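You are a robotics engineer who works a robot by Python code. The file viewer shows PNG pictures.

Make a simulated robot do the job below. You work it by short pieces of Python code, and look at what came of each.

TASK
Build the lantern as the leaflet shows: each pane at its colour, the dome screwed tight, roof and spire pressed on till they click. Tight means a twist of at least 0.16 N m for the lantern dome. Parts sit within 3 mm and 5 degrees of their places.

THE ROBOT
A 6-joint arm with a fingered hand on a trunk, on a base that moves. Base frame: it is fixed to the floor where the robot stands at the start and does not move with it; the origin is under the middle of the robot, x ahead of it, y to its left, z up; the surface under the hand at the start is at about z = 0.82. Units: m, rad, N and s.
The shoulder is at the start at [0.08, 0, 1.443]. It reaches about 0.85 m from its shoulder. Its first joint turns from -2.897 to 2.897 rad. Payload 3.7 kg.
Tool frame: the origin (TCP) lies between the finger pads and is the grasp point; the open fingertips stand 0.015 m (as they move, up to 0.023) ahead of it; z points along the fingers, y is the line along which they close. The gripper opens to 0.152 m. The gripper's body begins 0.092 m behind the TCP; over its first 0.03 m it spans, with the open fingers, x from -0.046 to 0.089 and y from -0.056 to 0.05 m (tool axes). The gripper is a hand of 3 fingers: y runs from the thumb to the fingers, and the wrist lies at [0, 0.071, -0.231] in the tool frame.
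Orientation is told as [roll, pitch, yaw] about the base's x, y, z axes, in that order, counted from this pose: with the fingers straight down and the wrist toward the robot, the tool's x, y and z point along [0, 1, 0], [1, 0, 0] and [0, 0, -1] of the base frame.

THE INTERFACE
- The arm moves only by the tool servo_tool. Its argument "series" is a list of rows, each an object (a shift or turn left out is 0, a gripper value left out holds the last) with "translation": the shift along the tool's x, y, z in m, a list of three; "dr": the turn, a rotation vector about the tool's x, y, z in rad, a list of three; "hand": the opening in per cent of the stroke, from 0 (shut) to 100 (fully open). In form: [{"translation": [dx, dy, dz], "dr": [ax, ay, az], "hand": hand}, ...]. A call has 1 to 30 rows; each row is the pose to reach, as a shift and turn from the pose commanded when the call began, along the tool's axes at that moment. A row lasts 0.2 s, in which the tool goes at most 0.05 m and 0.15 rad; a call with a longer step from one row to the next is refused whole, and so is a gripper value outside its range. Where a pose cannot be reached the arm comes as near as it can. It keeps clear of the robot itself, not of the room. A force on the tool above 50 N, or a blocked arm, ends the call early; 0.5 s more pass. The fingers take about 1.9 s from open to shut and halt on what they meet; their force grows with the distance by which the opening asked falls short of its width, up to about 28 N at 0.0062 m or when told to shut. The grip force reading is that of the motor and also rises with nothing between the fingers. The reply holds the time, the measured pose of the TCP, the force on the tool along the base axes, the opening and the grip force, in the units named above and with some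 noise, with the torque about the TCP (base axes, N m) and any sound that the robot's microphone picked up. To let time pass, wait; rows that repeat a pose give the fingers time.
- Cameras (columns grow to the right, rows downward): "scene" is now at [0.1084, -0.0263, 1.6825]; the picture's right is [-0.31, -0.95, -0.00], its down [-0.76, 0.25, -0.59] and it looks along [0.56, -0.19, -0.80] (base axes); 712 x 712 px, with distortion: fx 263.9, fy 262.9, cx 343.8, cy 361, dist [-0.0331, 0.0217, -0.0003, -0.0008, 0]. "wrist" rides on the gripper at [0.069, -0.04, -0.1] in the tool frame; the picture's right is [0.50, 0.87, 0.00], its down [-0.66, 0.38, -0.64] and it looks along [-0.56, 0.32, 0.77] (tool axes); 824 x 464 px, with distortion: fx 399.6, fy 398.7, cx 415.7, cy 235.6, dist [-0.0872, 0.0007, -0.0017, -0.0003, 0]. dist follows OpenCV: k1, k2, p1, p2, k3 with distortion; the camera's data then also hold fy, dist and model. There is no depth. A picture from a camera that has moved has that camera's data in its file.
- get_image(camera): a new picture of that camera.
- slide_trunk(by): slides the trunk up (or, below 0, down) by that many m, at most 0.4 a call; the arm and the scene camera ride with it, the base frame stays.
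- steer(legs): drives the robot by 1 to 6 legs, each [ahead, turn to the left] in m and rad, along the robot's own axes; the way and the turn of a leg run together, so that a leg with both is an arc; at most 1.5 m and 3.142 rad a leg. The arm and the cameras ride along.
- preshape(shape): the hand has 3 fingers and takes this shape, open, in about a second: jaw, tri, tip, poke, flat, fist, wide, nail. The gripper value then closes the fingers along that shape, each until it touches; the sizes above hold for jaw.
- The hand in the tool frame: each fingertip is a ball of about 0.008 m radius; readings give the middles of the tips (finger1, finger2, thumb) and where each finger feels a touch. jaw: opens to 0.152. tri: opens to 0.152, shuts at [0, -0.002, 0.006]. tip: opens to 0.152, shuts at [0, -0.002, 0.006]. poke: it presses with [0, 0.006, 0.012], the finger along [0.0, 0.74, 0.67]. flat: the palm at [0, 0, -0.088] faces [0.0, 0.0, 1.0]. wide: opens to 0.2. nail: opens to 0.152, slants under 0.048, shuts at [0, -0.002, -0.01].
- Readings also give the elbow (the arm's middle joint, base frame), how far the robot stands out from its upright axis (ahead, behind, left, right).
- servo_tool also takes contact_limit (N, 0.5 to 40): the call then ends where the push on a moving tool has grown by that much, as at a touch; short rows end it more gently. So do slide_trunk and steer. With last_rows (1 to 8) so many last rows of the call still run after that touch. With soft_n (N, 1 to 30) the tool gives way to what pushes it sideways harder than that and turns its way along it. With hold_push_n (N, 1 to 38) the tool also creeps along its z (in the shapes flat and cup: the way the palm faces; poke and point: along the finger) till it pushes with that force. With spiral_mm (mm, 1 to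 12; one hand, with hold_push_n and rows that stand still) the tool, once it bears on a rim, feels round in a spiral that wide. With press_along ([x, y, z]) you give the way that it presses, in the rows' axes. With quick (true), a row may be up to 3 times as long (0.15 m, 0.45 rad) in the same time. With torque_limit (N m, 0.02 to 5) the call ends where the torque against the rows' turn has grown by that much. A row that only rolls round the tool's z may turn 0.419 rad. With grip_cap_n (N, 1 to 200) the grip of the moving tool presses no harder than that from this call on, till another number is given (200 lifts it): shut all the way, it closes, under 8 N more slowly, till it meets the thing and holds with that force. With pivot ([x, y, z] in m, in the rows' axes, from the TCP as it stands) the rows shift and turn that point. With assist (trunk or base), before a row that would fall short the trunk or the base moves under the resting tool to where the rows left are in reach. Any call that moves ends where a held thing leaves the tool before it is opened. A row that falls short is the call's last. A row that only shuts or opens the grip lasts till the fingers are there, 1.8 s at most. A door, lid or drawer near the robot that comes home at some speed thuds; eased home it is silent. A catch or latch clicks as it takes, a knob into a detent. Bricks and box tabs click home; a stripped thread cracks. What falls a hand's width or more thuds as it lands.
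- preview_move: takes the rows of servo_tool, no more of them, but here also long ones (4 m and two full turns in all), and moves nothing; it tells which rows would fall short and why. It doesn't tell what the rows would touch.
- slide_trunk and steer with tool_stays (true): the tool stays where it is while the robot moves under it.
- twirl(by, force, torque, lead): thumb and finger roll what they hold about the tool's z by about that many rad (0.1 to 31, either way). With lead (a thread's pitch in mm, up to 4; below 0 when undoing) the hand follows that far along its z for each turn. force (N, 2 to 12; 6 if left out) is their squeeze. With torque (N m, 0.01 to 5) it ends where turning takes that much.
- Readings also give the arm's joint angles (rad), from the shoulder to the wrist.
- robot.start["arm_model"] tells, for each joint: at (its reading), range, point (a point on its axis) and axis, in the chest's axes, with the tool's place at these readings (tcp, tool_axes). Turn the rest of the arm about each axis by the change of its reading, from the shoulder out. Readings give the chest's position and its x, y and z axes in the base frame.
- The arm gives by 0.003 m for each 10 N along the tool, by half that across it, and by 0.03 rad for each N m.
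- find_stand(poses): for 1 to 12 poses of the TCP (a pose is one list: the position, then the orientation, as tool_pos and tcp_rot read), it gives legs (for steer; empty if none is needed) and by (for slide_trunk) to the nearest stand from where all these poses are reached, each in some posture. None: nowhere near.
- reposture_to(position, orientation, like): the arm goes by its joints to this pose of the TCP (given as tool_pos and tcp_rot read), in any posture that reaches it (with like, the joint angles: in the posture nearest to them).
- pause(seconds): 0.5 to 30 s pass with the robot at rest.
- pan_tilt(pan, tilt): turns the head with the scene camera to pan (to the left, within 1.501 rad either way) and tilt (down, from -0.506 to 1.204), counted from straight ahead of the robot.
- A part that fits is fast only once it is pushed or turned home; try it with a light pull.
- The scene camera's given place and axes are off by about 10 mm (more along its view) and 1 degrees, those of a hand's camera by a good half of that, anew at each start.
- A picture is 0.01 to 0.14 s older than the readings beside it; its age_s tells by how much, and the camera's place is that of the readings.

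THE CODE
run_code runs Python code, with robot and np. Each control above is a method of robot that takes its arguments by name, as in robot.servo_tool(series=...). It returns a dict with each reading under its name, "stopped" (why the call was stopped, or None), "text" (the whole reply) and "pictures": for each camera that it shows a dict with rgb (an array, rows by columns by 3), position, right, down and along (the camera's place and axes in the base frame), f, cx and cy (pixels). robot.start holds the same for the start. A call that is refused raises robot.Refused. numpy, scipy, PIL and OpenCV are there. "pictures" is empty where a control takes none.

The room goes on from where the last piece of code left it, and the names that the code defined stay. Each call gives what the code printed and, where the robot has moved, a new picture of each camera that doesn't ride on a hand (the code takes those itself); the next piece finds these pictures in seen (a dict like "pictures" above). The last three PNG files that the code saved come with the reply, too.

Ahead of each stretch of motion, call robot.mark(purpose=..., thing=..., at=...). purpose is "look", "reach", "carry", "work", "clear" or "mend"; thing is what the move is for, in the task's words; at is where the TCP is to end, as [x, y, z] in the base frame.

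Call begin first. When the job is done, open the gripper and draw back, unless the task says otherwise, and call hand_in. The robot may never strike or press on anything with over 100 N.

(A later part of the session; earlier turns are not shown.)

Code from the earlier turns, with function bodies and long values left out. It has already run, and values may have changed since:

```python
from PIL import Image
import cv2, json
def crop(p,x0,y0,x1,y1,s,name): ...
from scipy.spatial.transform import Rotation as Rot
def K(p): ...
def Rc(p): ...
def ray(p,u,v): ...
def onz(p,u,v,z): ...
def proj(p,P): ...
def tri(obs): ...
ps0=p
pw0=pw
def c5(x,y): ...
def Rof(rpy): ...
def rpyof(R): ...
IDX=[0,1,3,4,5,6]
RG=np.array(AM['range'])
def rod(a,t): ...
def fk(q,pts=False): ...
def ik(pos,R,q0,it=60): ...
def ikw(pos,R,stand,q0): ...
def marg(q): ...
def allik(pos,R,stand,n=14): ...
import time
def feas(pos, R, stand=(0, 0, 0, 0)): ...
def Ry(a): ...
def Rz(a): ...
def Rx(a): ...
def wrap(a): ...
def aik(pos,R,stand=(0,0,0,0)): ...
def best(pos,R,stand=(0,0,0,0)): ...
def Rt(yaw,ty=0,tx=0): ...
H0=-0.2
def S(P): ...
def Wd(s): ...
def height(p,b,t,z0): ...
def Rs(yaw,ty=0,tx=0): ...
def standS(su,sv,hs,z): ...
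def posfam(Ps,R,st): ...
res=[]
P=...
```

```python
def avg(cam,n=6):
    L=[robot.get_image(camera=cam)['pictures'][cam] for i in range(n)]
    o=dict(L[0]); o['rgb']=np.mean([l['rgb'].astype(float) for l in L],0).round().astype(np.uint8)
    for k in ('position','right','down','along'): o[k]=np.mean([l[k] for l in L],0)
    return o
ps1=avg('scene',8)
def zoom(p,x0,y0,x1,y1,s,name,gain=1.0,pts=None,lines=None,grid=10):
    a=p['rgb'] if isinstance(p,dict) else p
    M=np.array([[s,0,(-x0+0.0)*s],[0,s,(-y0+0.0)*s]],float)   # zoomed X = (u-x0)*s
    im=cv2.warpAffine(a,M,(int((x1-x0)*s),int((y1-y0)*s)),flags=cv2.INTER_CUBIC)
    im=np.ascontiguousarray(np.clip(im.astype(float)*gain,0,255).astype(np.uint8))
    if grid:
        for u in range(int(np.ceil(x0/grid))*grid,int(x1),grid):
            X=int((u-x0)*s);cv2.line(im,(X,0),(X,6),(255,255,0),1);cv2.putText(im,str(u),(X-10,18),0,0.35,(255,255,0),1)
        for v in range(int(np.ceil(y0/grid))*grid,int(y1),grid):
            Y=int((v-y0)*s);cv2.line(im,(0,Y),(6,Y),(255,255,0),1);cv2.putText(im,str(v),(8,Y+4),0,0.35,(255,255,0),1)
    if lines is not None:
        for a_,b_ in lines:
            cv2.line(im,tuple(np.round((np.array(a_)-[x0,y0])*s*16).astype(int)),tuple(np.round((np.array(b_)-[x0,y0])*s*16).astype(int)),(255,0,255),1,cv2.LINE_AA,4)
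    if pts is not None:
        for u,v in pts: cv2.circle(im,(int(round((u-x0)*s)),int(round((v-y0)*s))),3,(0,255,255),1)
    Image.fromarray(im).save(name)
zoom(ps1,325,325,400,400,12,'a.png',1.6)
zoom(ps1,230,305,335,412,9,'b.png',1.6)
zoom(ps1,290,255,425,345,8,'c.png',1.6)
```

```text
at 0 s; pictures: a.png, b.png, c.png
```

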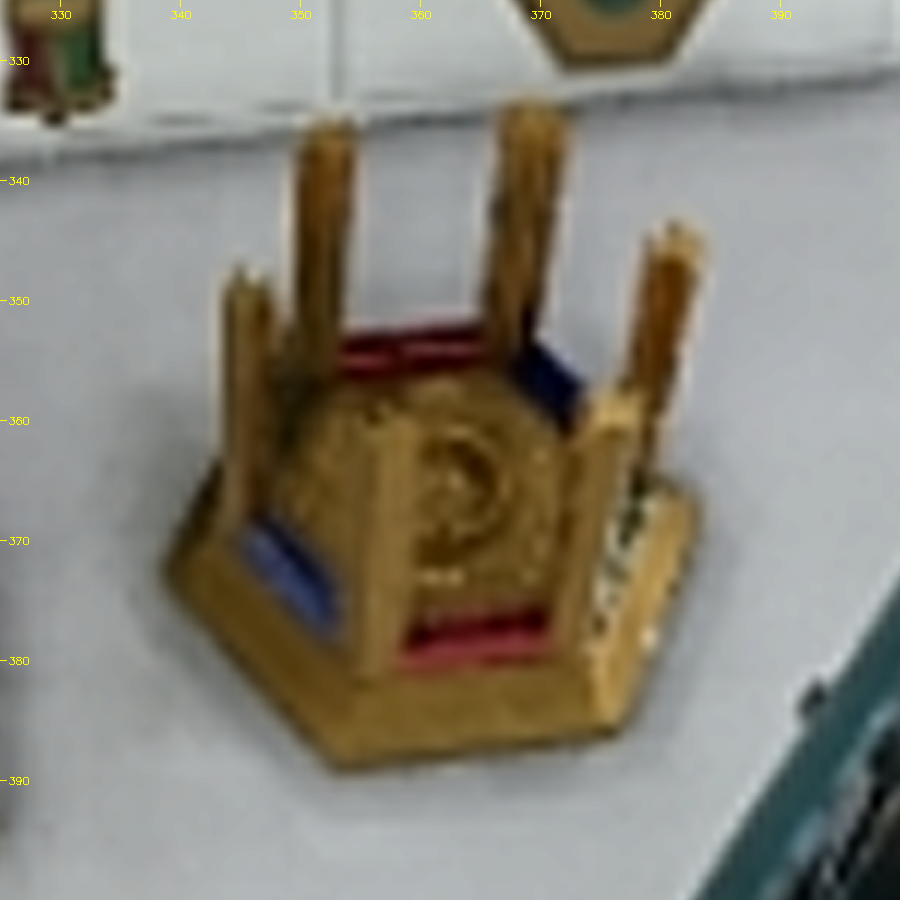

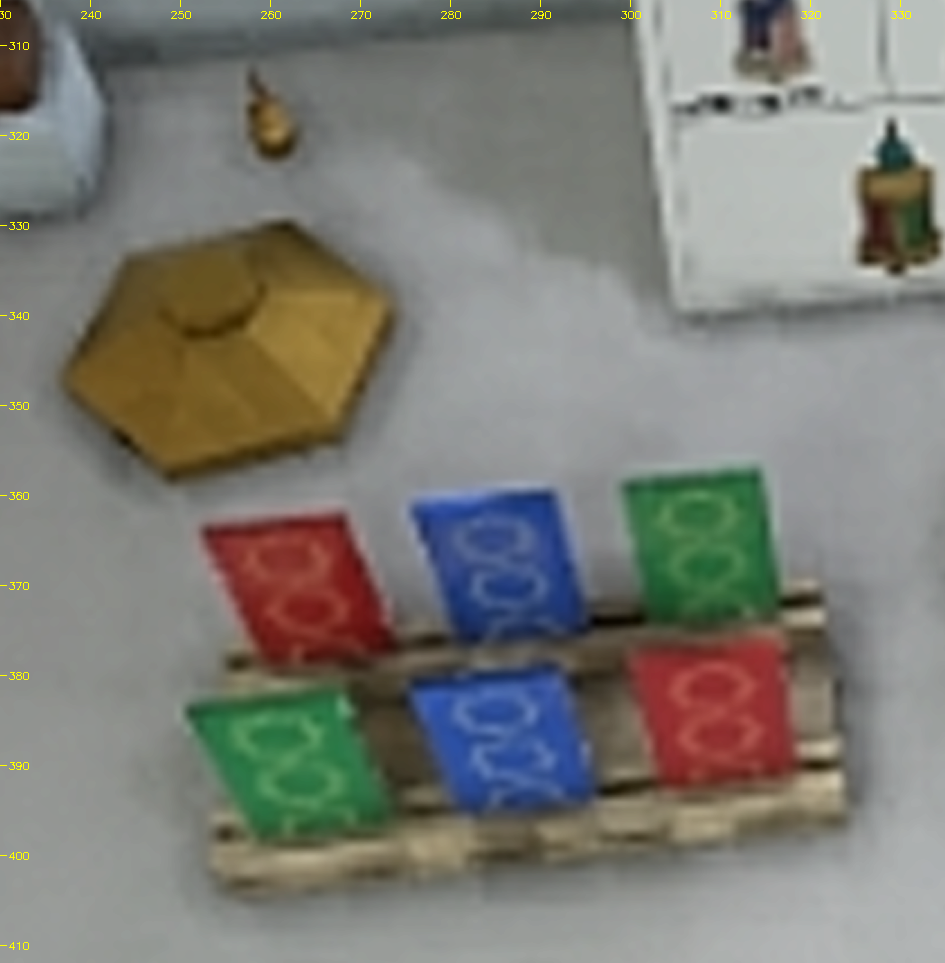

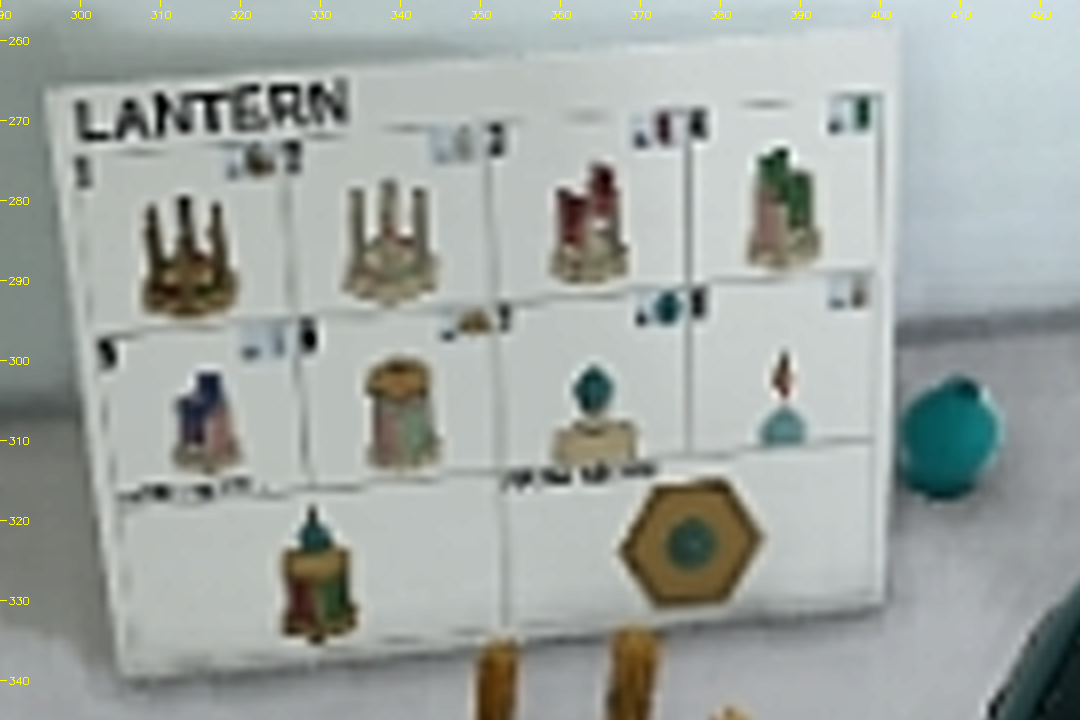

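```python
for n,uv in dict(FL=(353,389.3),FR=(377,386.3),L=(338.3,373),R=(383.5,367.5)).items(): print(n,S(onz(ps1,*uv,0.825)))
for n,uv in dict(BL=(352.3,336.3),BR=(369.5,335.2),L=(345.5,349),R=(381.3,345.5),FL=(358,361.5),FR=(375.7,359.3)).items(): print('post',n,S(onz(ps1,*uv,0.96)))
for n,(a,b) in dict(rB=((252.3,363.7),(268.5,362)),bB=((275.7,361),(291.7,359.4)),gB=((299,358.6),(314.7,357)),gF=((250.5,383.6),(268.3,381.7)),bF=((275.2,380.8),(292.3,379)),rF=((299.7,378),(317,376.2))).items(): print(n,S(onz(ps1,*a,0.94)),S(onz(ps1,*b,0.94)))
for uv in ((237,347.5),(249,358.2),(268,353.7),(273.7,338.7),(262,329.5),(244,334)): print('roof',S(onz(ps1,*uv,0.835)))
print('spire',height(ps1,(260.8,321),(257.8,312.5),0.82))
print('dome',height(ps1,(407.5,312),(410,303),0.82))
print('leaflet',S(onz(ps1,305,340.5,.82)),S(onz(ps1,400.5,331,.82)))
```

```text
FL [ 0.605  -0.0983  0.825 ]
FR [ 0.6071 -0.1901  0.825 ]
L [ 0.6849 -0.0516  0.825 ]
R [ 0.6896 -0.2326  0.825 ]
post BL [ 0.7497 -0.1124  0.96  ]
post BR [ 0.7475 -0.1759  0.96  ]
post L [ 0.6931 -0.0803  0.96  ]
post R [ 0.6938 -0.2089  0.96  ]
post FL [ 0.6335 -0.1157  0.96  ]
post FR [ 0.6355 -0.1773  0.96  ]
rB [0.6826 0.2479 0.94  ] [0.6833 0.192  0.94  ]
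bB [0.6847 0.1671 0.94  ] [0.685  0.1113 0.94  ]
gB [0.6855 0.0857 0.94  ] [0.686  0.0303 0.94  ]
gF [0.6006 0.247  0.94  ] [0.6011 0.1887 0.94  ]
bF [0.6019 0.1661 0.94  ] [0.6023 0.1096 0.94  ]
rF [0.6034 0.085  0.94  ] [0.6037 0.0271 0.94  ]
roof [0.8562 0.3544 0.835 ]
roof [0.793  0.2992 0.835 ]
roof [0.8072 0.2239 0.835 ]
roof [0.8869 0.2037 0.835 ]
roof [0.9477 0.257  0.835 ]
roof [0.9301 0.3332 0.835 ]
spire (array([1.0175, 0.2706, 0.82  ]), np.float64(0.872897333870617))
dome (array([ 0.9951, -0.4142,  0.82  ]), np.float64(0.875702789273562))
leaflet [0.8738 0.0726 0.82  ] [ 0.8792 -0.3507  0.82  ]
at 0 s; pictures: none, as the robot has not moved
```

```python
LC=np.array([0.692,-0.144]);AP=0.056
panes={'rF':(0.603,0.056),'rB':(0.684,0.219),'gB':(0.685,0.057),'gF':(0.601,0.218),'bF':(0.602,0.138),'bB':(0.685,0.139)}
slots={'r':(0,180),'g':(60,240),'b':(120,300)}
def fam(Ps,R,st,sg):
    for q in aik(Wd(Ps),R,st):
        if q[5]<0:
            q=q.copy()
            if q[6]*sg>0: q[6]-=sg*2*np.pi
            return marg(q)
    return -1
def opts(su,sv,z,name,ks=(0,),tilts=(0,),sg=1):
    st=standS(su,sv,0,z);out={}
    for k in ks:
      for t in tilts:
        Rp=Rz(H0)@Rx(np.radians(t))@Rt(180+k)
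        m0=min(fam((*panes[name],zz),Rp,st,sg) for zz in (0.93,0.99))
        if m0<0: continue
        for a in slots[name[0]]:
            c=LC+AP*np.array([np.cos(np.radians(a)),np.sin(np.radians(a))])
            for rot in (a,a+180):
                R=Rz(np.radians(rot))@Rp
                m=min(m0,*[fam((*c,zz),R,st,sg) for zz in (0.945,1.075)])
                if m>out.get(a,(-1,))[0]: out[a]=(round(m,2),k,t,int(np.degrees(wrap(np.radians(rot)))))
    return out
def pairbest(su,sv,z,c,**kw):
    n=[k for k in panes if k[0]==c]; o=[opts(su,sv,z,k,**kw) for k in n]; a,b=slots[c]
    g=lambda o,a:o.get(a,(-1,))
    x=(min(g(o[0],a)[0],g(o[1],b)[0]),n[0],a,g(o[0],a),n[1],b,g(o[1],b)); y=(min(g(o[0],b)[0],g(o[1],a)[0]),n[0],b,g(o[0],b),n[1],a,g(o[1],a))
    return max(x,y,key=lambda t:t[0])
t0=time.time()
for label,kw in (('std',dict(ks=(0,),tilts=(0,))),('sym',dict(ks=(0,60,120,-60,-120),tilts=(0,))),('symtilt',dict(ks=(0,-60),tilts=(-15,0,15)))):
  for c in 'rgb':
    print(label,c,'   sv -0.3..0.3')
    for su in (0.08,0.12,0.16,0.2,0.24):
        row=''
        for sv in np.arange(-0.3,0.31,0.05):
            m=max(pairbest(su,sv,z,c,**kw)[0] for z in (1.47,))
            row+='  . ' if m<0 else '%3d '%(m*100)
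        print(su,row)
print(time.time()-t0)
```

```text
std r    sv -0.3..0.3
0.08   .   .   .   .   .   .   .   .   .   .   .   .   . 
0.12   .   .   .   .   .   .   .   .   .   .   .   .   . 
0.16   .   .   .   .   .   .   .   .   .   .   .   .   . 
0.2   .   .   .   .   .   .   .   .   .   .   .   .   . 
0.24   .   .   .   .   .   .   .   .   .   .   .   .   . 
std g    sv -0.3..0.3
0.08   .   .   .   .   .   .   .   .   .   .   .   .   . 
0.12   .   .   .   .   .   .   .   .   .   .   .   .   . 
0.16   .   .   .   .   .   .   .   .   .   .   .   .   . 
0.2   .   .   .   .   .   .   .   .   .   .   .   .   . 
0.24   .   .   .   .   .   .   .   .   .   .   .   .   . 
std b    sv -0.3..0.3
0.08   .   .   .   .   .   .   .   .   .   .   .   .   . 
0.12   .   .   .   .   .   .   .   .   .   .   .   .   . 
0.16   .   .   .   .  28   .   .   .   .   .   .   .   . 
0.2   .   .   .  16  20  25  19   7   .   .   .   .   . 
0.24   .   .   5   9  13  18  21   9   .   .   .   .   . 
sym r    sv -0.3..0.3
0.08   .   .   .   .   .   .   .   .   .   .   .   .   . 
0.12   .   .   .   .   .   .   .   .   .   .   .   .   . 
0.16   .   .   .   .   .   .   .   .   .   .   .   .   . 
0.2   .   .   .   .   .   .   .  32   .   .   .   .   . 
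0.24   .   .   .   .   .   .  21  27  28  25   .   .   . 
sym g    sv -0.3..0.3
0.08   .   .   .   .   .   .   .   .   .   .   .   .   . 
0.12   .   .   .   .   .   .   .   .   .   .   .   .   . 
0.16   .   .   .   .   .   .   .   .   .   .   .   .   . 
0.2   .   .   .   .   .   .   .   .   .   .   .   .   . 
0.24   .   .   .   .   .   .   .   .   .   .   .   .   . 
sym b    sv -0.3..0.3
0.08   .   .   .   .   .   .   .   .   .   .   .   .   . 
0.12   .   .   .   .   .   .   .   .   .   .   .   .   . 
0.16   .   .   .   .  28   .   .   .   .   .   .   .   . 
0.2   .   .   .  16  20  25  19   7   .   .   .   .   . 
0.24   .   .   5   9  13  18  21   9   .   .   .   .   . 
symtilt r    sv -0.3..0.3
0.08   .   .   .   .   .   .   .   .   .   .   .   .   . 
0.12   .   .   .   .   .   .   .   .   .   .   .   .   . 
0.16   .   .   .   .   .   .   .   .   .   .   .   .   . 
0.2   .   .   .   .   .  22  27  32   .   .   .   .   . 
0.24   .   .   .   .  11  15  25  28  33  28   .   .   . 
symtilt g    sv -0.3..0.3
0.08   .   .   .   .   .   .   .   .   .   .   .   .   . 
0.12   .   .   .   .   .   .   .   .   .   .   .   .   . 
0.16   .   .   .   .   .   .   .   .   .   .   .   .   . 
0.2   .   .   .   .   .   .   .   .   .   .   .   .   . 
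0.24   .   .   .   .   .   .   .   .   .   .   .   .   . 
symtilt b    sv -0.3..0.3
0.08   .   .   .   .   .   .   .   .   .   .   .   .   . 
0.12   .   .   .   .   .  18   .   .   .   .   .   .   . 
0.16   .   .   .  36  39  28  15   .   .   .   .   .   . 
0.2   .   .  25  28  33  31  23  10   .   .   .   .   . 
0.24   .  14  18  22  27  32  23  14   3   .   .   .   . 
3.5452046394348145
at 0 s; pictures: none, as the robot has not moved
```

```python
robot.mark(purpose='look',thing='room for the base beside the table',at=[0.384,-0.46,1.095])
r=robot.pan_tilt(pan=1.45,tilt=1.2)
print(r['text'])
```

```text
t: 2.2
tool_pos: [0.3844, -0.4599, 1.0947]
tcp_rot: [0.001, 0.0, 0.002]
ft_force: [-0.3, 0.1, 0.5]
wrist_torque: [-0.01, -0.02, 0.0]
gripper_width: 0.152
grip_force: 0.1
shape: jaw
fingertips: [[0.0735, 0.0419, 0.0061], [-0.0732, 0.0421, 0.0067], [-0.0003, -0.0837, 0.0059]]
joint angles: [0.883, 1.206, 0.0, 0.387, -0.581, -2.011, -1.025]
elbow: [0.2914, -0.2538, 1.3524]
trunk travel left (down, up): [-0.804, 0.036]
robot x, y, heading: [0.0019, -0.0006, 0.004]
stands out: [0.518, 0.268, 0.304, 0.544]
chest position: [0.0002, -0.0006, 1.4443]
chest axes: [[1.0, 0.0, 0.0], [0.0, 1.0, 0.0002], [0.0, -0.0002, 1.0]]
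head pan, tilt: [1.45, 1.201]
at 2 s; pictures: scene
```

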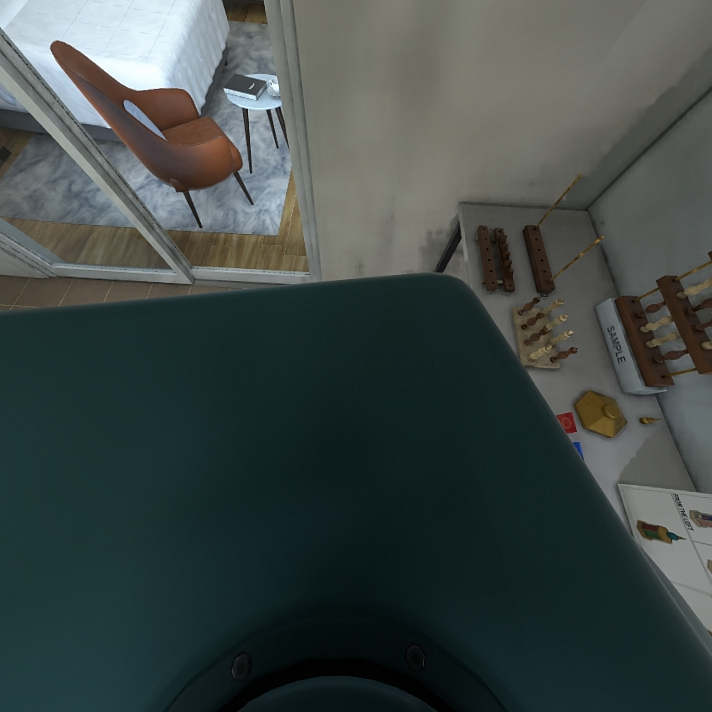

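```python
ps2=seen['scene']
print({k:v for k,v in ps2.items() if k!='rgb'})
last=r
CMD={'p':np.array(r['tool_pos']),'R':Rof(r['tcp_rot'])}
def rowsto(poses,hands=None,p0=None,Rb=None):
    p0=CMD['p'] if p0 is None else p0; Rb=CMD['R'] if Rb is None else Rb
    rows=[]
    for i,(p_,R_) in enumerate(poses):
        d={'translation':(Rb.T@(np.array(p_)-p0)).tolist(),'dr':Rot.from_matrix(Rb.T@R_).as_rotvec().tolist()}
        if hands is not None and hands[i] is not None: d['hand']=float(hands[i])
        rows.append(d)
    return rows
def polar(az,r,z,psi): 
    a=np.radians(az); return (np.array([0.08+r*np.cos(a),r*np.sin(a),z]),Rt(az+psi))
path=[polar(-45,0.55,1.05,110),polar(-20,0.55,1.0,140)]+[polar(a,0.5,0.95,150) for a in (20,60,90,105,120,130,140,150)]
pv=robot.preview_move(series=rowsto(path)); print(pv['text'])
```

```text
{'position': array([0.0374, 0.0606, 1.6633]), 'right': array([ 0.9929, -0.1193, -0.0001]), 'down': array([-0.1113, -0.9257, -0.3616]), 'along': array([ 0.0431,  0.359 , -0.9323]), 'f': 263.9, 'cx': 343.8, 'cy': 361.0, 'fy': 262.9, 'dist': array([-0.0331,  0.0217, -0.0003, -0.0008,  0.    ]), 'model': 'radial', 'age_s': 0.032}
would fall short: row 4, 5, 6, 7, 8, 9, 10 (row 4: joint 5 at its end (1 is at the shoulder); short by 0.24 m and 3.927 rad; no clear posture reaches the last pose from here; it does with the base -0.45 m ahead and 0.0 to the left; with assist the robot looks for a place from which the rows are in reach)
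fingertips at the last pose, as now bent (base frame): [[-0.266, 0.252, 0.943], [-0.392, 0.179, 0.943], [-0.392, 0.325, 0.943]]
at 2 s; pictures: scene
```

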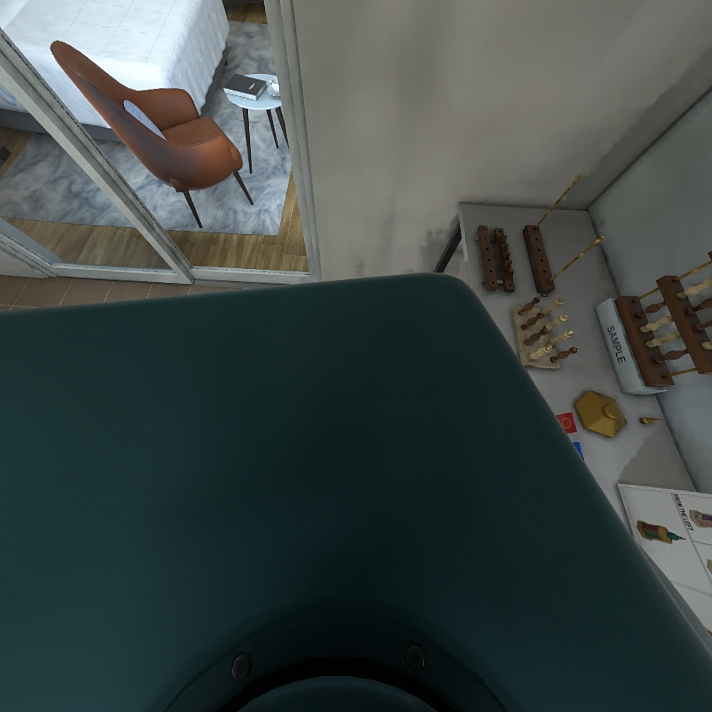

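```python
def prev_polar(L):
    rows=[]
    for az,rr,z,psi in L:
        p_,_=polar(az,rr,z,psi)
        rows.append({'translation':(CMD['R'].T@(p_-CMD['p'])).tolist(),'dr':[0,0,-np.radians(az+psi)]})
    return robot.preview_move(series=rows)['text']
print(prev_polar([(-45,0.55,1.05,110),(-20,0.55,1.0,140)]+[(a,0.5,0.95,150) for a in (20,60,90,105,120,130,140,150)]))
print(prev_polar([(-45,0.55,1.05,110),(-20,0.55,1.0,140)]+[(a,0.42,0.95,150) for a in (20,60,90,105,120,130,140,150)]))
```

```text
would fall short: row 8, 9, 10 (row 8: the arm would meet the robot's body; short by 0.03 m and 0.052 rad; no clear posture reaches the last pose from here; it does with the base -0.45 m ahead and 0.0 to the left; with assist the robot looks for a place from which the rows are in reach)
fingertips at the last pose, as now bent (base frame): [[-0.266, 0.252, 0.943], [-0.392, 0.179, 0.943], [-0.392, 0.325, 0.943]]
would fall short: row 8, 9, 10 (row 8: the arm would meet the robot's body; short by 0.021 m and 0.052 rad; no clear posture reaches the last pose from here; it does with the base -0.2 m ahead and 0.0 to the left; with assist the robot looks for a place from which the rows are in reach)
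fingertips at the last pose, as now bent (base frame): [[-0.197, 0.212, 0.943], [-0.323, 0.139, 0.943], [-0.323, 0.285, 0.943]]
at 2 s; pictures: scene
```

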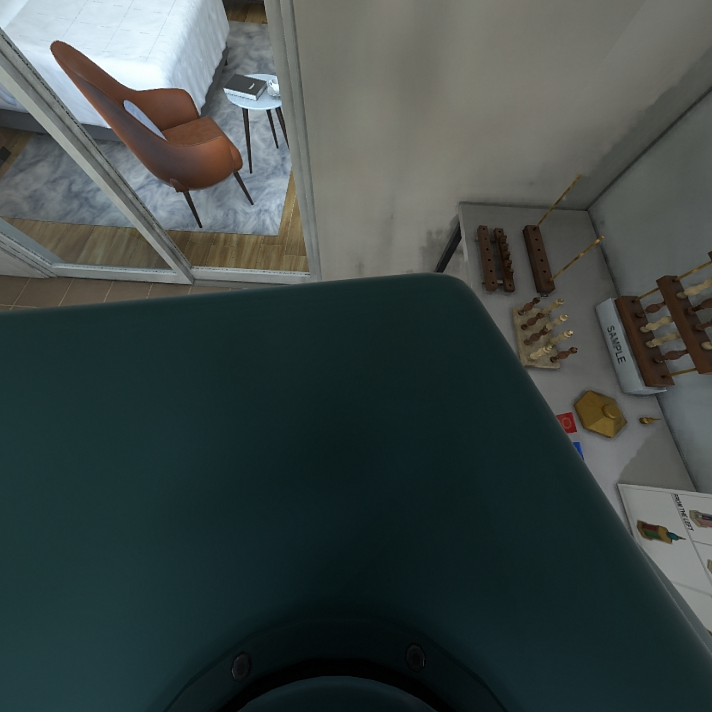

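```python
for az in (0,45,90,115):
    L=[(-45,0.55,1.05,110),(-20,0.5,0.95,140),(az,0.4,0.8,150)]+[(az,rr,0.7,150) for rr in np.arange(0.3,0.0,-0.02)]
    t=prev_polar(L); print(az,t[:260]); 
    print([ (i+1,round(l[1],2)) for i,l in enumerate(L)][3:]) if az==0 else None
```

```text
0 would fall short: row 12, 13, 14, 15, 16, 17, 18 (row 12: the arm would meet the robot's body; short by 0.009 m and 0.0 rad; another posture of the arm reaches the last pose; with assist the robot looks for a place from which the rows are in reach)
fingertips 
[(4, np.float64(0.3)), (5, np.float64(0.28)), (6, np.float64(0.26)), (7, np.float64(0.24)), (8, np.float64(0.22)), (9, np.float64(0.2)), (10, np.float64(0.18)), (11, np.float64(0.16)), (12, np.float64(0.14)), (13, np.float64(0.12)), (14, np.float64(0.1)), (15, np.float64(0.08)), (16, np.float64(0.06)), (17, np.float64(0.04)), (18, np.float64(0.02))]
45 would fall short: row 18 (row 18: joint 1 at its end (1 is at the shoulder); short by 0.019 m and 0.0 rad; no clear posture reaches the last pose from here; it does with the base -0.2 m ahead and 0.0 to the left; it does with the tool turned by [-0.227, 0.14, 
90 would fall short: row 16, 17, 18 (row 16: joint 1 at its end (1 is at the shoulder); short by 0.01 m and 0.0 rad; another posture of the arm reaches the last pose; with assist the robot looks for a place from which the rows are in reach)
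fingertips at the last
115 would fall short: row 3, 4, 5, 6, 7, 8, 9, 10, 11, 12, 13, 14, 15, 16, 17, 18 (row 3: the arm would meet the robot's body; short by 0.533 m and 1.588 rad; another posture of the arm reaches the last pose; with assist the robot looks for a place from which the
at 2 s; pictures: scene
```

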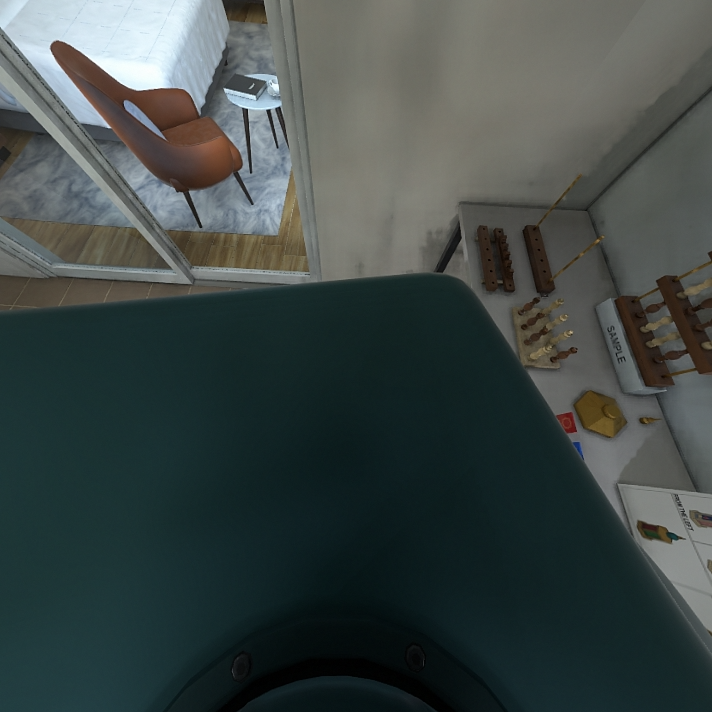

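```python
for sg in (1,-1):
 for label,kw in (('std',dict(ks=(0,180),tilts=(0,))),('sym',dict(ks=(0,60,120,180,-60,-120),tilts=(0,)))):
  for c in 'rgb':
    print(sg,label,c,'   sv -0.35..0.5')
    for su in (0.2,0.25,0.3,0.35,0.4,0.45):
        row=''
        for sv in np.arange(-0.35,0.51,0.05):
            m=max(pairbest(su,sv,z,c,sg=sg,**kw)[0] for z in (1.47,))
            row+='  . ' if m<0 else '%3d '%(m*100)
        if any(ch.isdigit() for ch in row): print('%.2f'%su,row)
```

```text
1 std r    sv -0.35..0.5
0.40   .   .   2   .   .   .   .   .   .   .   .   .   .   .   .   .   .   . 
1 std g    sv -0.35..0.5
1 std b    sv -0.35..0.5
0.20   .   .   .   .  16  20  25  19   7   .   .   .   .   .   .   .   .   . 
0.25   .   .   .   3   7  12  17  21   9   .   .   .   .   .   .   .   .   . 
0.30   .   .   .   .   .   4  11  17  11   .   .   .   .   .   .   .   .   . 
0.35   .   .   .   .   .   .   6  13  15   .   .   .   .   .   .   .   .   . 
0.40   .   .   .   .   .   .   2  11  17   2   .   .   .   .   .   .   .   . 
0.45   .   .   .   .   .   .   .   .   3   5   .   .   .   .   .   .   .   . 
1 sym r    sv -0.35..0.5
0.20   .   .   .   .   .   .   .   .  32   .   .   .   .   .   .   .   .   . 
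0.25   .   .   .   .   .   .  14  20  25  27  23   .   .   .   .   .   .   . 
0.30   .   .   .   .   .   0   6  12  14  17  16  10   4   .   .   .   .   . 
0.35   .   .   .   .   .   .   .   2   5   9   8   1   3  10   .   .   .   . 
0.40   .   .   2   .   .   .   .   .   .   1   .   .   6   1   .   .   .   . 
0.45   .   .   .   .   .   .   .   .   .   .   .   0   .   .   .   .   .   . 
1 sym g    sv -0.35..0.5
1 sym b    sv -0.35..0.5
0.20   .   .   .   .  16  20  25  19   7   .   .   .   .   .   .   .   .   . 
0.25   .   .   .   3   7  12  17  21   9   .   .   .   .   .   .   .   .   . 
0.30   .   .   .   .   .   4  11  17  11   1   .   .   .   .   .   .   .   . 
0.35   .   .   .   .   .   .   6  13  15   5   .   1   .   .   .   .   .   . 
0.40   .   .   .   .   .   .   2  11  17   2   .   0  10   .   .   .   .   . 
0.45   .   .   .   .   .   .   .   .   3   5   .   0   9  17   .   .   .   . 
-1 std r    sv -0.35..0.5
0.40   .   .   .   .   .   .   .   .   .   .   .   .   .  18   .   .   .   . 
0.45   .   .   .   .   .   .   .   .   .   .   .   .   3  18   .   .   .   . 
-1 std g    sv -0.35..0.5
-1 std b    sv -0.35..0.5
-1 sym r    sv -0.35..0.5
0.20   .   .   .   .   .  12   .   .   .   .   .   .   .   .   .   .   .   . 
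0.25   .   .   .   .   9   3   .   .   .   .   .   .   .   .   .   .   .   . 
0.30   .   .   .   9   2   .   .   .   .   3   .   .   .   .   .   .   .   . 
0.35   .   .   .   5   .   .   .   .   .   .   .   .   .   .   .   .   .   . 
0.40   .   .   .   .   .   .   .   .   .   .   .   .   .  18   .   .   .   . 
0.45   .   .   .   .   .   .   .   .   .   .   .   .   3  18   .   .   .   . 
-1 sym g    sv -0.35..0.5
0.20   .   .   .   .   .   .   .   4   .   .   .   .   .   .   .   .   .   . 
-1 sym b    sv -0.35..0.5
0.20   .   .   .   .   .   4   8   5  15   .   .   .   .   .   .   .   .   . 
0.25   .   .   .   .   .  13   8   6  16  26  26   .   .   .   .   .   .   . 
0.30   .   .   .  14   9   5   0   8  19  28  22  13   .   .   .   .   .   . 
0.35   .   .  13   7   1   0   .  11  22  24  18   7   .   .   .   .   .   . 
0.40   .  15   8   1   .   .   1   8  16  17  15   0   .   .   .   .   .   . 
0.45   1  10   4   .   .   .   .   .   5  10   8   .   .   .   .   .   .   .
at 2 s; pictures: none, as the robot has not moved
```

```python
from scipy.spatial.transform import Slerp
from scipy.interpolate import PchipInterpolator
def upd(r):
    global last
    last=r; CMD['p']=np.array(r['tool_pos']); CMD['R']=Rof(r['tcp_rot'])
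def stand_now():
    c=last['chest position'];a=last['chest axes'][0]; return (c[0],c[1],np.arctan2(a[1],a[0]),c[2])
def interp(wps,vmax=0.04,wmax=0.125,nmin=2,ease=True):
    P=[CMD['p']]+[np.array(w[0],float) for w in wps]; Rr=[CMD['R']]+[w[1] for w in wps]
    d=[max(np.linalg.norm(P[i+1]-P[i])/vmax,np.linalg.norm(Rot.from_matrix(Rr[i].T@Rr[i+1]).as_rotvec())/wmax,1e-3) for i in range(len(P)-1)]
    s=np.r_[0,np.cumsum(d)]
    fp=PchipInterpolator(s,np.array(P)) if len(P)>2 else (lambda x:P[0]+(P[1]-P[0])*x/s[-1])
    fr=Slerp(s,Rot.from_matrix(np.array(Rr)))
    n=max(nmin,int(np.ceil(s[-1]))+(1 if ease else 0))
    while True:
        w=np.ones(n)
        if ease and n>=3: w[0]=0.55;w[-1]=0.45
        ss=np.minimum(np.cumsum(w)/w.sum()*s[-1],s[-1])
        out=[(np.array(fp(x)),fr(x).as_matrix()) for x in ss]
        al=[(P[0],Rr[0])]+out
        if all(np.linalg.norm(al[i+1][0]-al[i][0])<0.048 and np.linalg.norm(Rot.from_matrix(al[i][1].T@al[i+1][1]).as_rotvec())<0.145 for i in range(n)): return out
        n+=1
def qpos(p_,R,st=None):
    st=stand_now() if st is None else st
    for q in aik(p_,R,st):
        if q[5]<0:
            if q[6]>0.8:q[6]-=2*np.pi
            return q
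def check(poses,st=None):
    L=[qpos(p_,R,st) for p_,R in poses]
    return ' '.join('X' if q is None else '%.2f(%d)'%(marg(q),np.argmin(np.minimum(q-RG[:,0],RG[:,1]-q)[IDX])+1) for q in L)
def brief(r):
    Rr=Rz(-H0)@Rof(r['tcp_rot'])
    print('t',r['t'],'stop',r['stopped'],'| S',S(r['tool_pos']),'rpy',np.degrees(rpyof(Rr)).round(2),'F',r['ft_force'],'T',r['wrist_torque'],'w',r['gripper_width'],'g',r['grip_force'],'q',r['joint angles'],'chest',r['chest position'])
    for l in r['text'].split('\n'):
        if l.split(':')[0] not in ('t','tool_pos','tcp_rot','ft_force','wrist_torque','gripper_width','grip_force','shape','fingertips','joint angles','elbow','trunk travel left (down, up)','robot x, y, heading','stands out','chest position','chest axes','head pan, tilt'): print('   ',l)
def go(wps,hand=None,vmax=0.04,wmax=0.125,nmin=2,dry=False,hold=0,ease=True,**kw):
    poses=interp(wps,vmax,wmax,nmin,ease); poses+= [poses[-1]]*hold
    rows=rowsto(poses,None if hand is None else [hand]*len(poses))
    if dry:
        print(len(rows),check(poses)); print(robot.preview_move(series=rows)['text'].split('\n')[0][:300]); return
    r=robot.servo_tool(series=rows,**kw); upd(r)
    if not r['stopped'] and not kw.get('hold_push_n') and not kw.get('soft_n') and 'short' not in r['text']:
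        CMD['p'],CMD['R']=poses[-1][0].copy(),poses[-1][1].copy()
    brief(r); return r
def lean(R,deg,az):  # tip the fingers by deg toward shelf azimuth az
    a=np.radians(az)+H0; return rod(np.array([np.sin(a),-np.cos(a),0]),np.radians(deg))@R
PICS={}
def shot(name,n=3,rot=True,gain=1.0):
    p=avg('wrist',n); p['tp']=np.array(last['tool_pos']); p['tR']=Rof(last['tcp_rot']); p['tips']=np.array(last['fingertips']); PICS[name]=p
    Image.fromarray(np.clip(p['rgb']*float(gain),0,255).astype(np.uint8)).save(name+'.png'); return p
upd(last)
Pa=(Wd([0.56,-0.34,1.09]),lean(Rs(70),18,20)); P1=(Wd([0.67,-0.29,1.08]),lean(Rs(105),22,25))
go([Pa,P1],dry=True)
for t in np.linspace(0,1,5):
    st=standS(0.078+t*0.172,0.016-t*0.296,0,1.444); print(check([P1],st))
```

```text
15 -0.04(5) -0.03(5) 0.00(5) 0.05(5) 0.10(5) 0.16(5) 0.22(5) 0.29(5) 0.36(5) 0.44(5) 0.53(5) 0.62(5) 0.73(5) 0.83(3) 0.77(3)
would fall short: row 2 (row 2: joint 5 at its end (1 is at the shoulder); short by 0.004 m and 0.105 rad; another posture of the arm reaches the last pose; with assist the robot looks for a place from which the rows are in reach)
0.76(3)
0.61(5)
0.42(5)
0.26(5)
0.13(5)
at 2 s; pictures: scene
```

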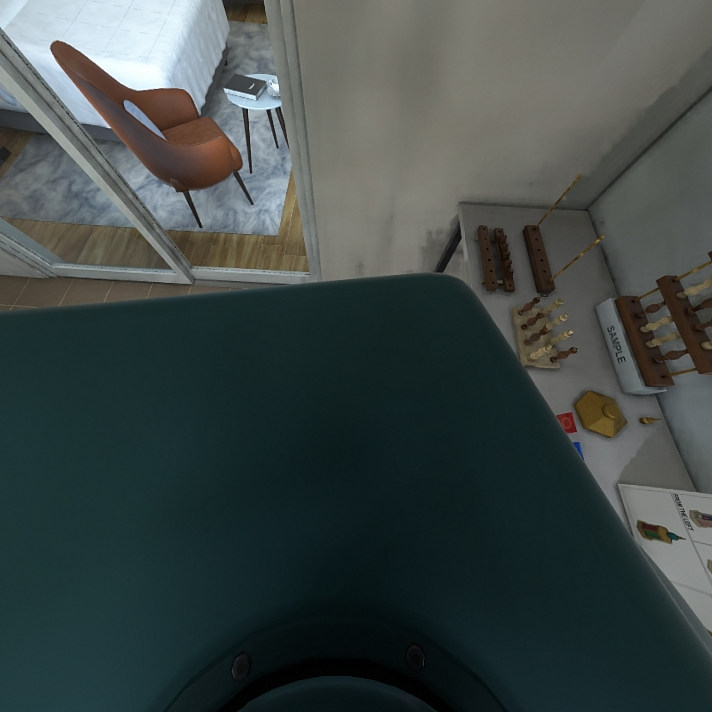

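```python
Pz=(Wd([0.515,-0.37,1.085]),lean(Rs(28),10,-20))
Pa=(Wd([0.6,-0.32,1.085]),lean(Rs(78),20,20))
go([Pz,Pa],dry=True)
```

```text
11 0.00(5) 0.04(5) 0.09(5) 0.15(5) 0.22(5) 0.28(5) 0.34(5) 0.40(5) 0.45(5) 0.50(5) 0.52(5)
every row is in reach
at 2 s; pictures: scene
```

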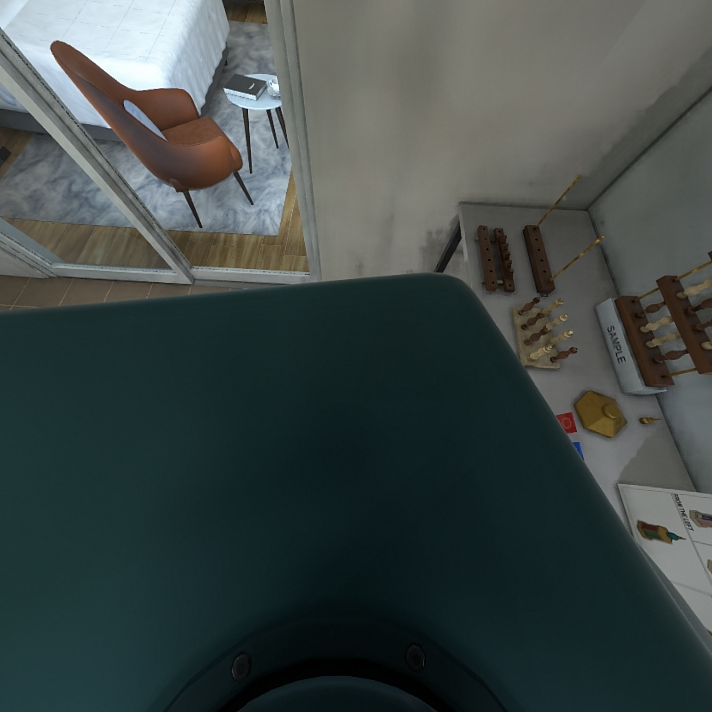

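```python
pw0['tp']=np.array(robot.start['tool_pos']);pw0['tR']=Rof(robot.start['tcp_rot']);PICS['w0']=pw0
robot.mark(purpose='reach',thing='candle',at=Pa[0].tolist())
r=go([Pz,Pa])
p=shot('w1',5)
Image.fromarray(p['rgb'][::-1,::-1]).resize((1648,928),Image.BICUBIC).save('a.png')
```

```text
t 4.7 stop None | S [ 0.6011 -0.3191  1.0847] rpy [-17.07 -10.6   79.35] F [-0.2, -1.0, -0.2] T [0.0, 0.01, 0.02] w 0.152 g 0.1 q [0.766, 0.899, 0.0, 1.016, -0.393, -1.484, -1.871] chest [0.0, -0.0007, 1.4443]
    joints allow a turn about the tool's z of: [0.698, -1.047]
at 5 s; pictures: scene, w1.png, a.png
```

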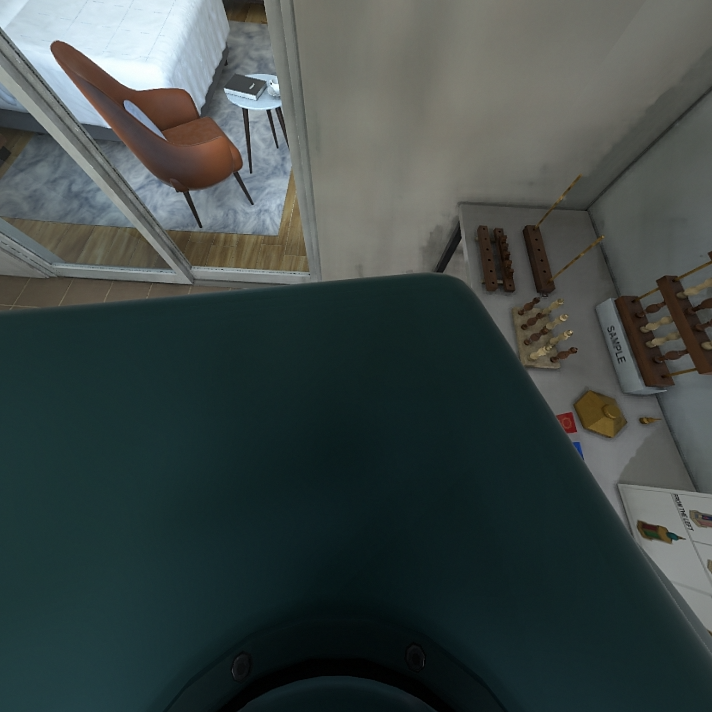

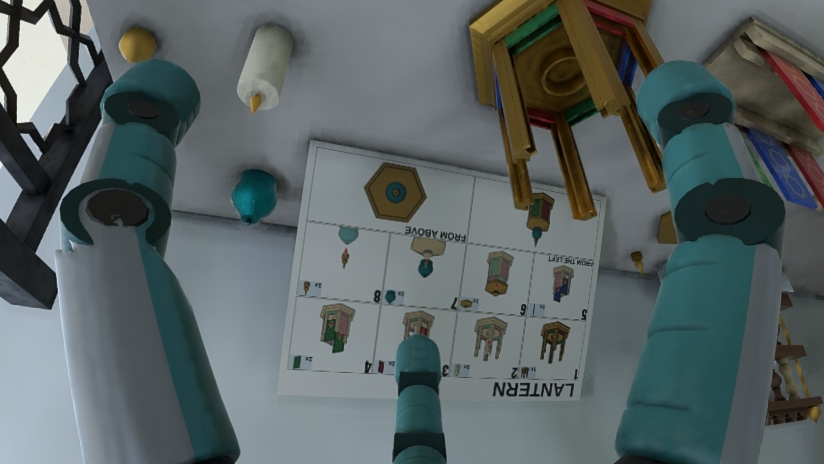

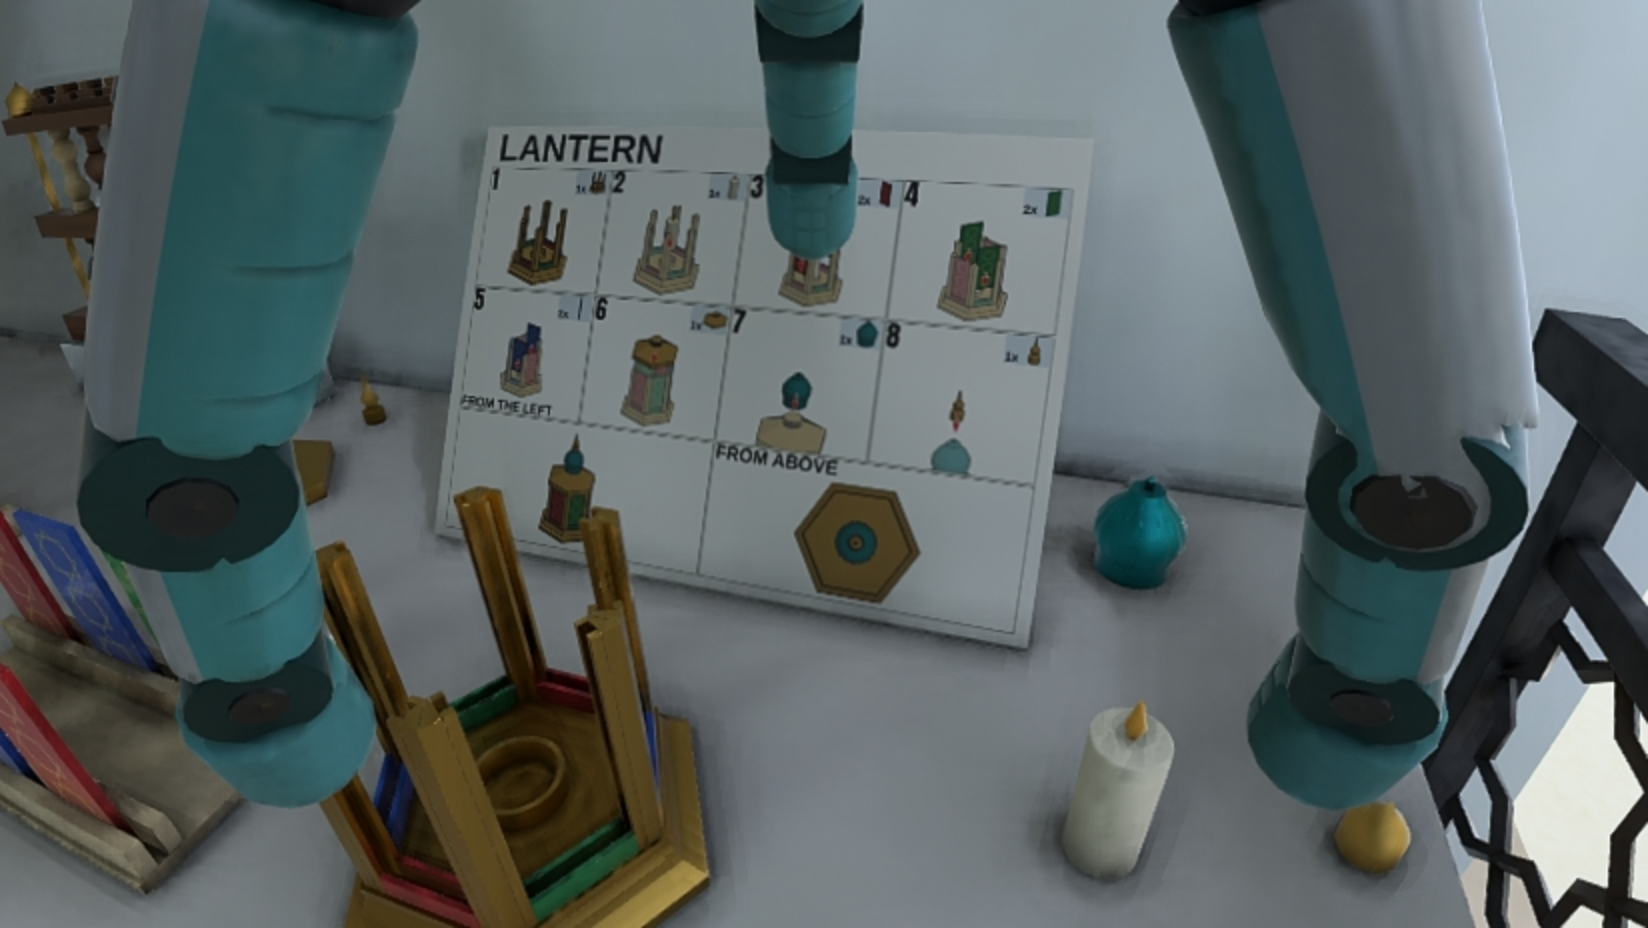

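```python
def basepose():
    st=stand_now(); c=S([st[0],st[1],0]); return np.array([c[0],c[1],st[2]-H0])
def legpose(b,d,t):
    h=b[2]+t/2; L=d if abs(t)<1e-6 else d*np.sin(t/2)/(t/2)
    return np.array([b[0]+L*np.cos(h),b[1]+L*np.sin(h),b[2]+t])
def shoulder(b): return b[:2]+0.08*np.array([np.cos(b[2]),np.sin(b[2])])
def stof(b,z): c=Wd([b[0],b[1],0]); return (c[0],c[1],b[2]+H0,z)
def simlegs(legs,stay=True,z=None):
    b=basepose(); z=stand_now()[3] if z is None else z
    for d,t in legs:
        out=[]
        for f in (0.25,0.5,0.75,1):
            bb=legpose(b,d*f,t*f); q=qpos(CMD['p'],CMD['R'],stof(bb,z)); out.append('X' if q is None else '%.2f/%.0f'%(marg(q),-np.degrees(q[0])))
        b=bb; print('centre',b[:2],'head %.1f'%np.degrees(b[2]),'sh',shoulder(b),out)
legs=[[0.12,-0.38],[0.08,-0.5],[0,-0.8]]
simlegs(legs)
legs=[[0.15,-0.3],[0.06,-1.38]]
simlegs(legs)
print(last['stands out'])
```

```text
centre [0.1194 0.0005] head -10.3 sh [ 0.1981 -0.0138] ['0.43/-40', '0.36/-36', '0.29/-32', '0.22/-28']
centre [ 0.1914 -0.0325] head -39.0 sh [ 0.2536 -0.0828] ['0.18/-20', '0.13/-13', '0.09/-4', '0.05/4']
centre [ 0.1914 -0.0325] head -84.8 sh [ 0.1986 -0.1122] ['0.04/19', '0.04/32', '0.05/46', '0.06/59']
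centre [0.1494 0.0068] head -5.7 sh [ 0.229  -0.0012] ['0.42/-42', '0.34/-40', '0.27/-38', '0.21/-36']
centre [ 0.1883 -0.0325] head -84.8 sh [ 0.1956 -0.1122] ['0.15/-14', '0.10/10', '0.07/35', '0.06/59']
[0.619, 0.268, 0.304, 0.522]
at 5 s; pictures: none, as the robot has not moved
```

```python
P1=(Wd([0.68,-0.35,1.05]),lean(Rs(112),10,0))
print(check([P1]))
keep=dict(CMD); CMD['p'],CMD['R']=P1
legs=[[0.15,-0.3],[0.06,-1.38]]
simlegs(legs); CMD.update(keep)
go([P1],dry=True)
```

```text
X
centre [0.1494 0.0068] head -5.7 sh [ 0.229  -0.0012] ['0.34/-38', '0.59/-36', '0.50/-33', '0.45/-31']
centre [ 0.1883 -0.0325] head -84.8 sh [ 0.1956 -0.1122] ['0.47/-8', '0.51/15', '0.57/39', '0.57/62']
7 0.58(5) 0.70(5) 0.62(3) 0.27(3) X X X
would fall short: row 5, 6, 7 (row 5: the arm is stretched; short by 0.016 m and 0.105 rad; no clear posture reaches the last pose from here; it does with the base 0.1 m ahead and 0.0 to the left and the trunk moved by -0.15; with assist the robot looks for a place from which the rows are in reach)
at 5 s; pictures: scene
```

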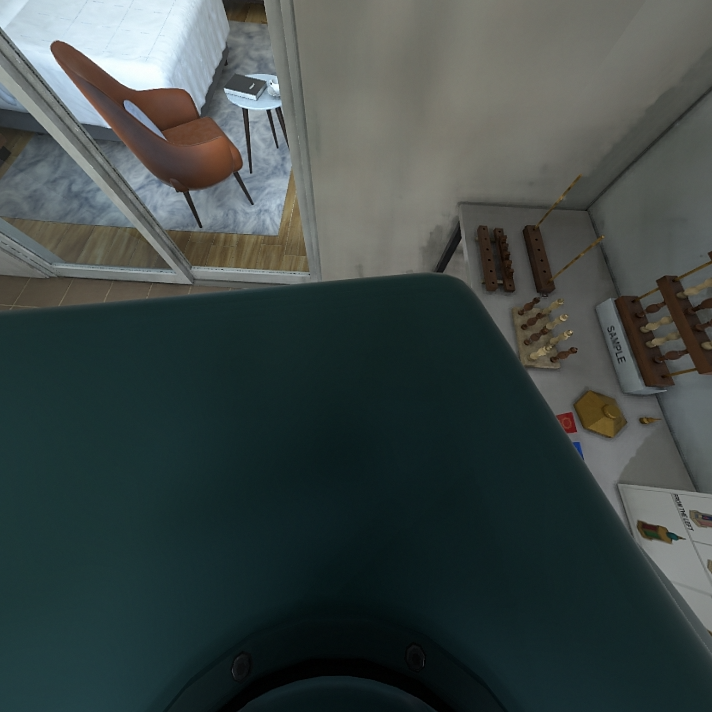

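```python
P1=(Wd([0.64,-0.335,1.065]),lean(Rs(102),15,0))
print(check([P1]))
keep=dict(CMD); CMD['p'],CMD['R']=P1
simlegs(legs); CMD.update(keep)
q=qpos(*P1)
if q is not None and marg(q)>0.2:
    r=go([P1]); shot('w2',4)
    r=robot.steer(legs=legs,tool_stays=True); upd(r); brief(r); print(r['stands out'],r['robot x, y, heading'],basepose(),shoulder(basepose()))
    shot('w3',4)
```

```text
0.74(3)
centre [0.1494 0.0068] head -5.7 sh [ 0.229  -0.0012] ['0.77/-39', '0.69/-37', '0.63/-35', '0.56/-32']
centre [ 0.1883 -0.0325] head -84.8 sh [ 0.1956 -0.1122] ['0.50/-10', '0.46/14', '0.43/38', '0.42/62']
t 6.2 stop None | S [ 0.6424 -0.3345  1.0666] rpy [-14.78   3.09 101.47] F [0.5, 0.2, 0.2] T [-0.01, -0.01, -0.01] w 0.152 g 0.0 q [0.721, 0.965, 0.0, 0.761, -0.45, -1.07, -2.122] chest [0.0002, -0.0006, 1.4443]
    joints allow a turn about the tool's z of: [0.349, -0.524]
t 21.1 stop None | S [ 0.6429 -0.3327  1.0648] rpy [-14.55   3.38 101.7 ] F [0.6, 0.2, 0.6] T [0.0, 0.0, -0.03] w 0.152 g 0.1 q [-1.094, 0.436, 0.0, 1.805, -0.482, -1.585, -2.243] chest [0.179, -0.0691, 1.4434]
[0.435, 0.268, 0.505, 0.304] [0.1808, -0.0671, -1.679] [ 0.1892 -0.0322 -1.4762] [ 0.1967 -0.1118]
at 21 s; pictures: scene, w2.png, w3.png
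```

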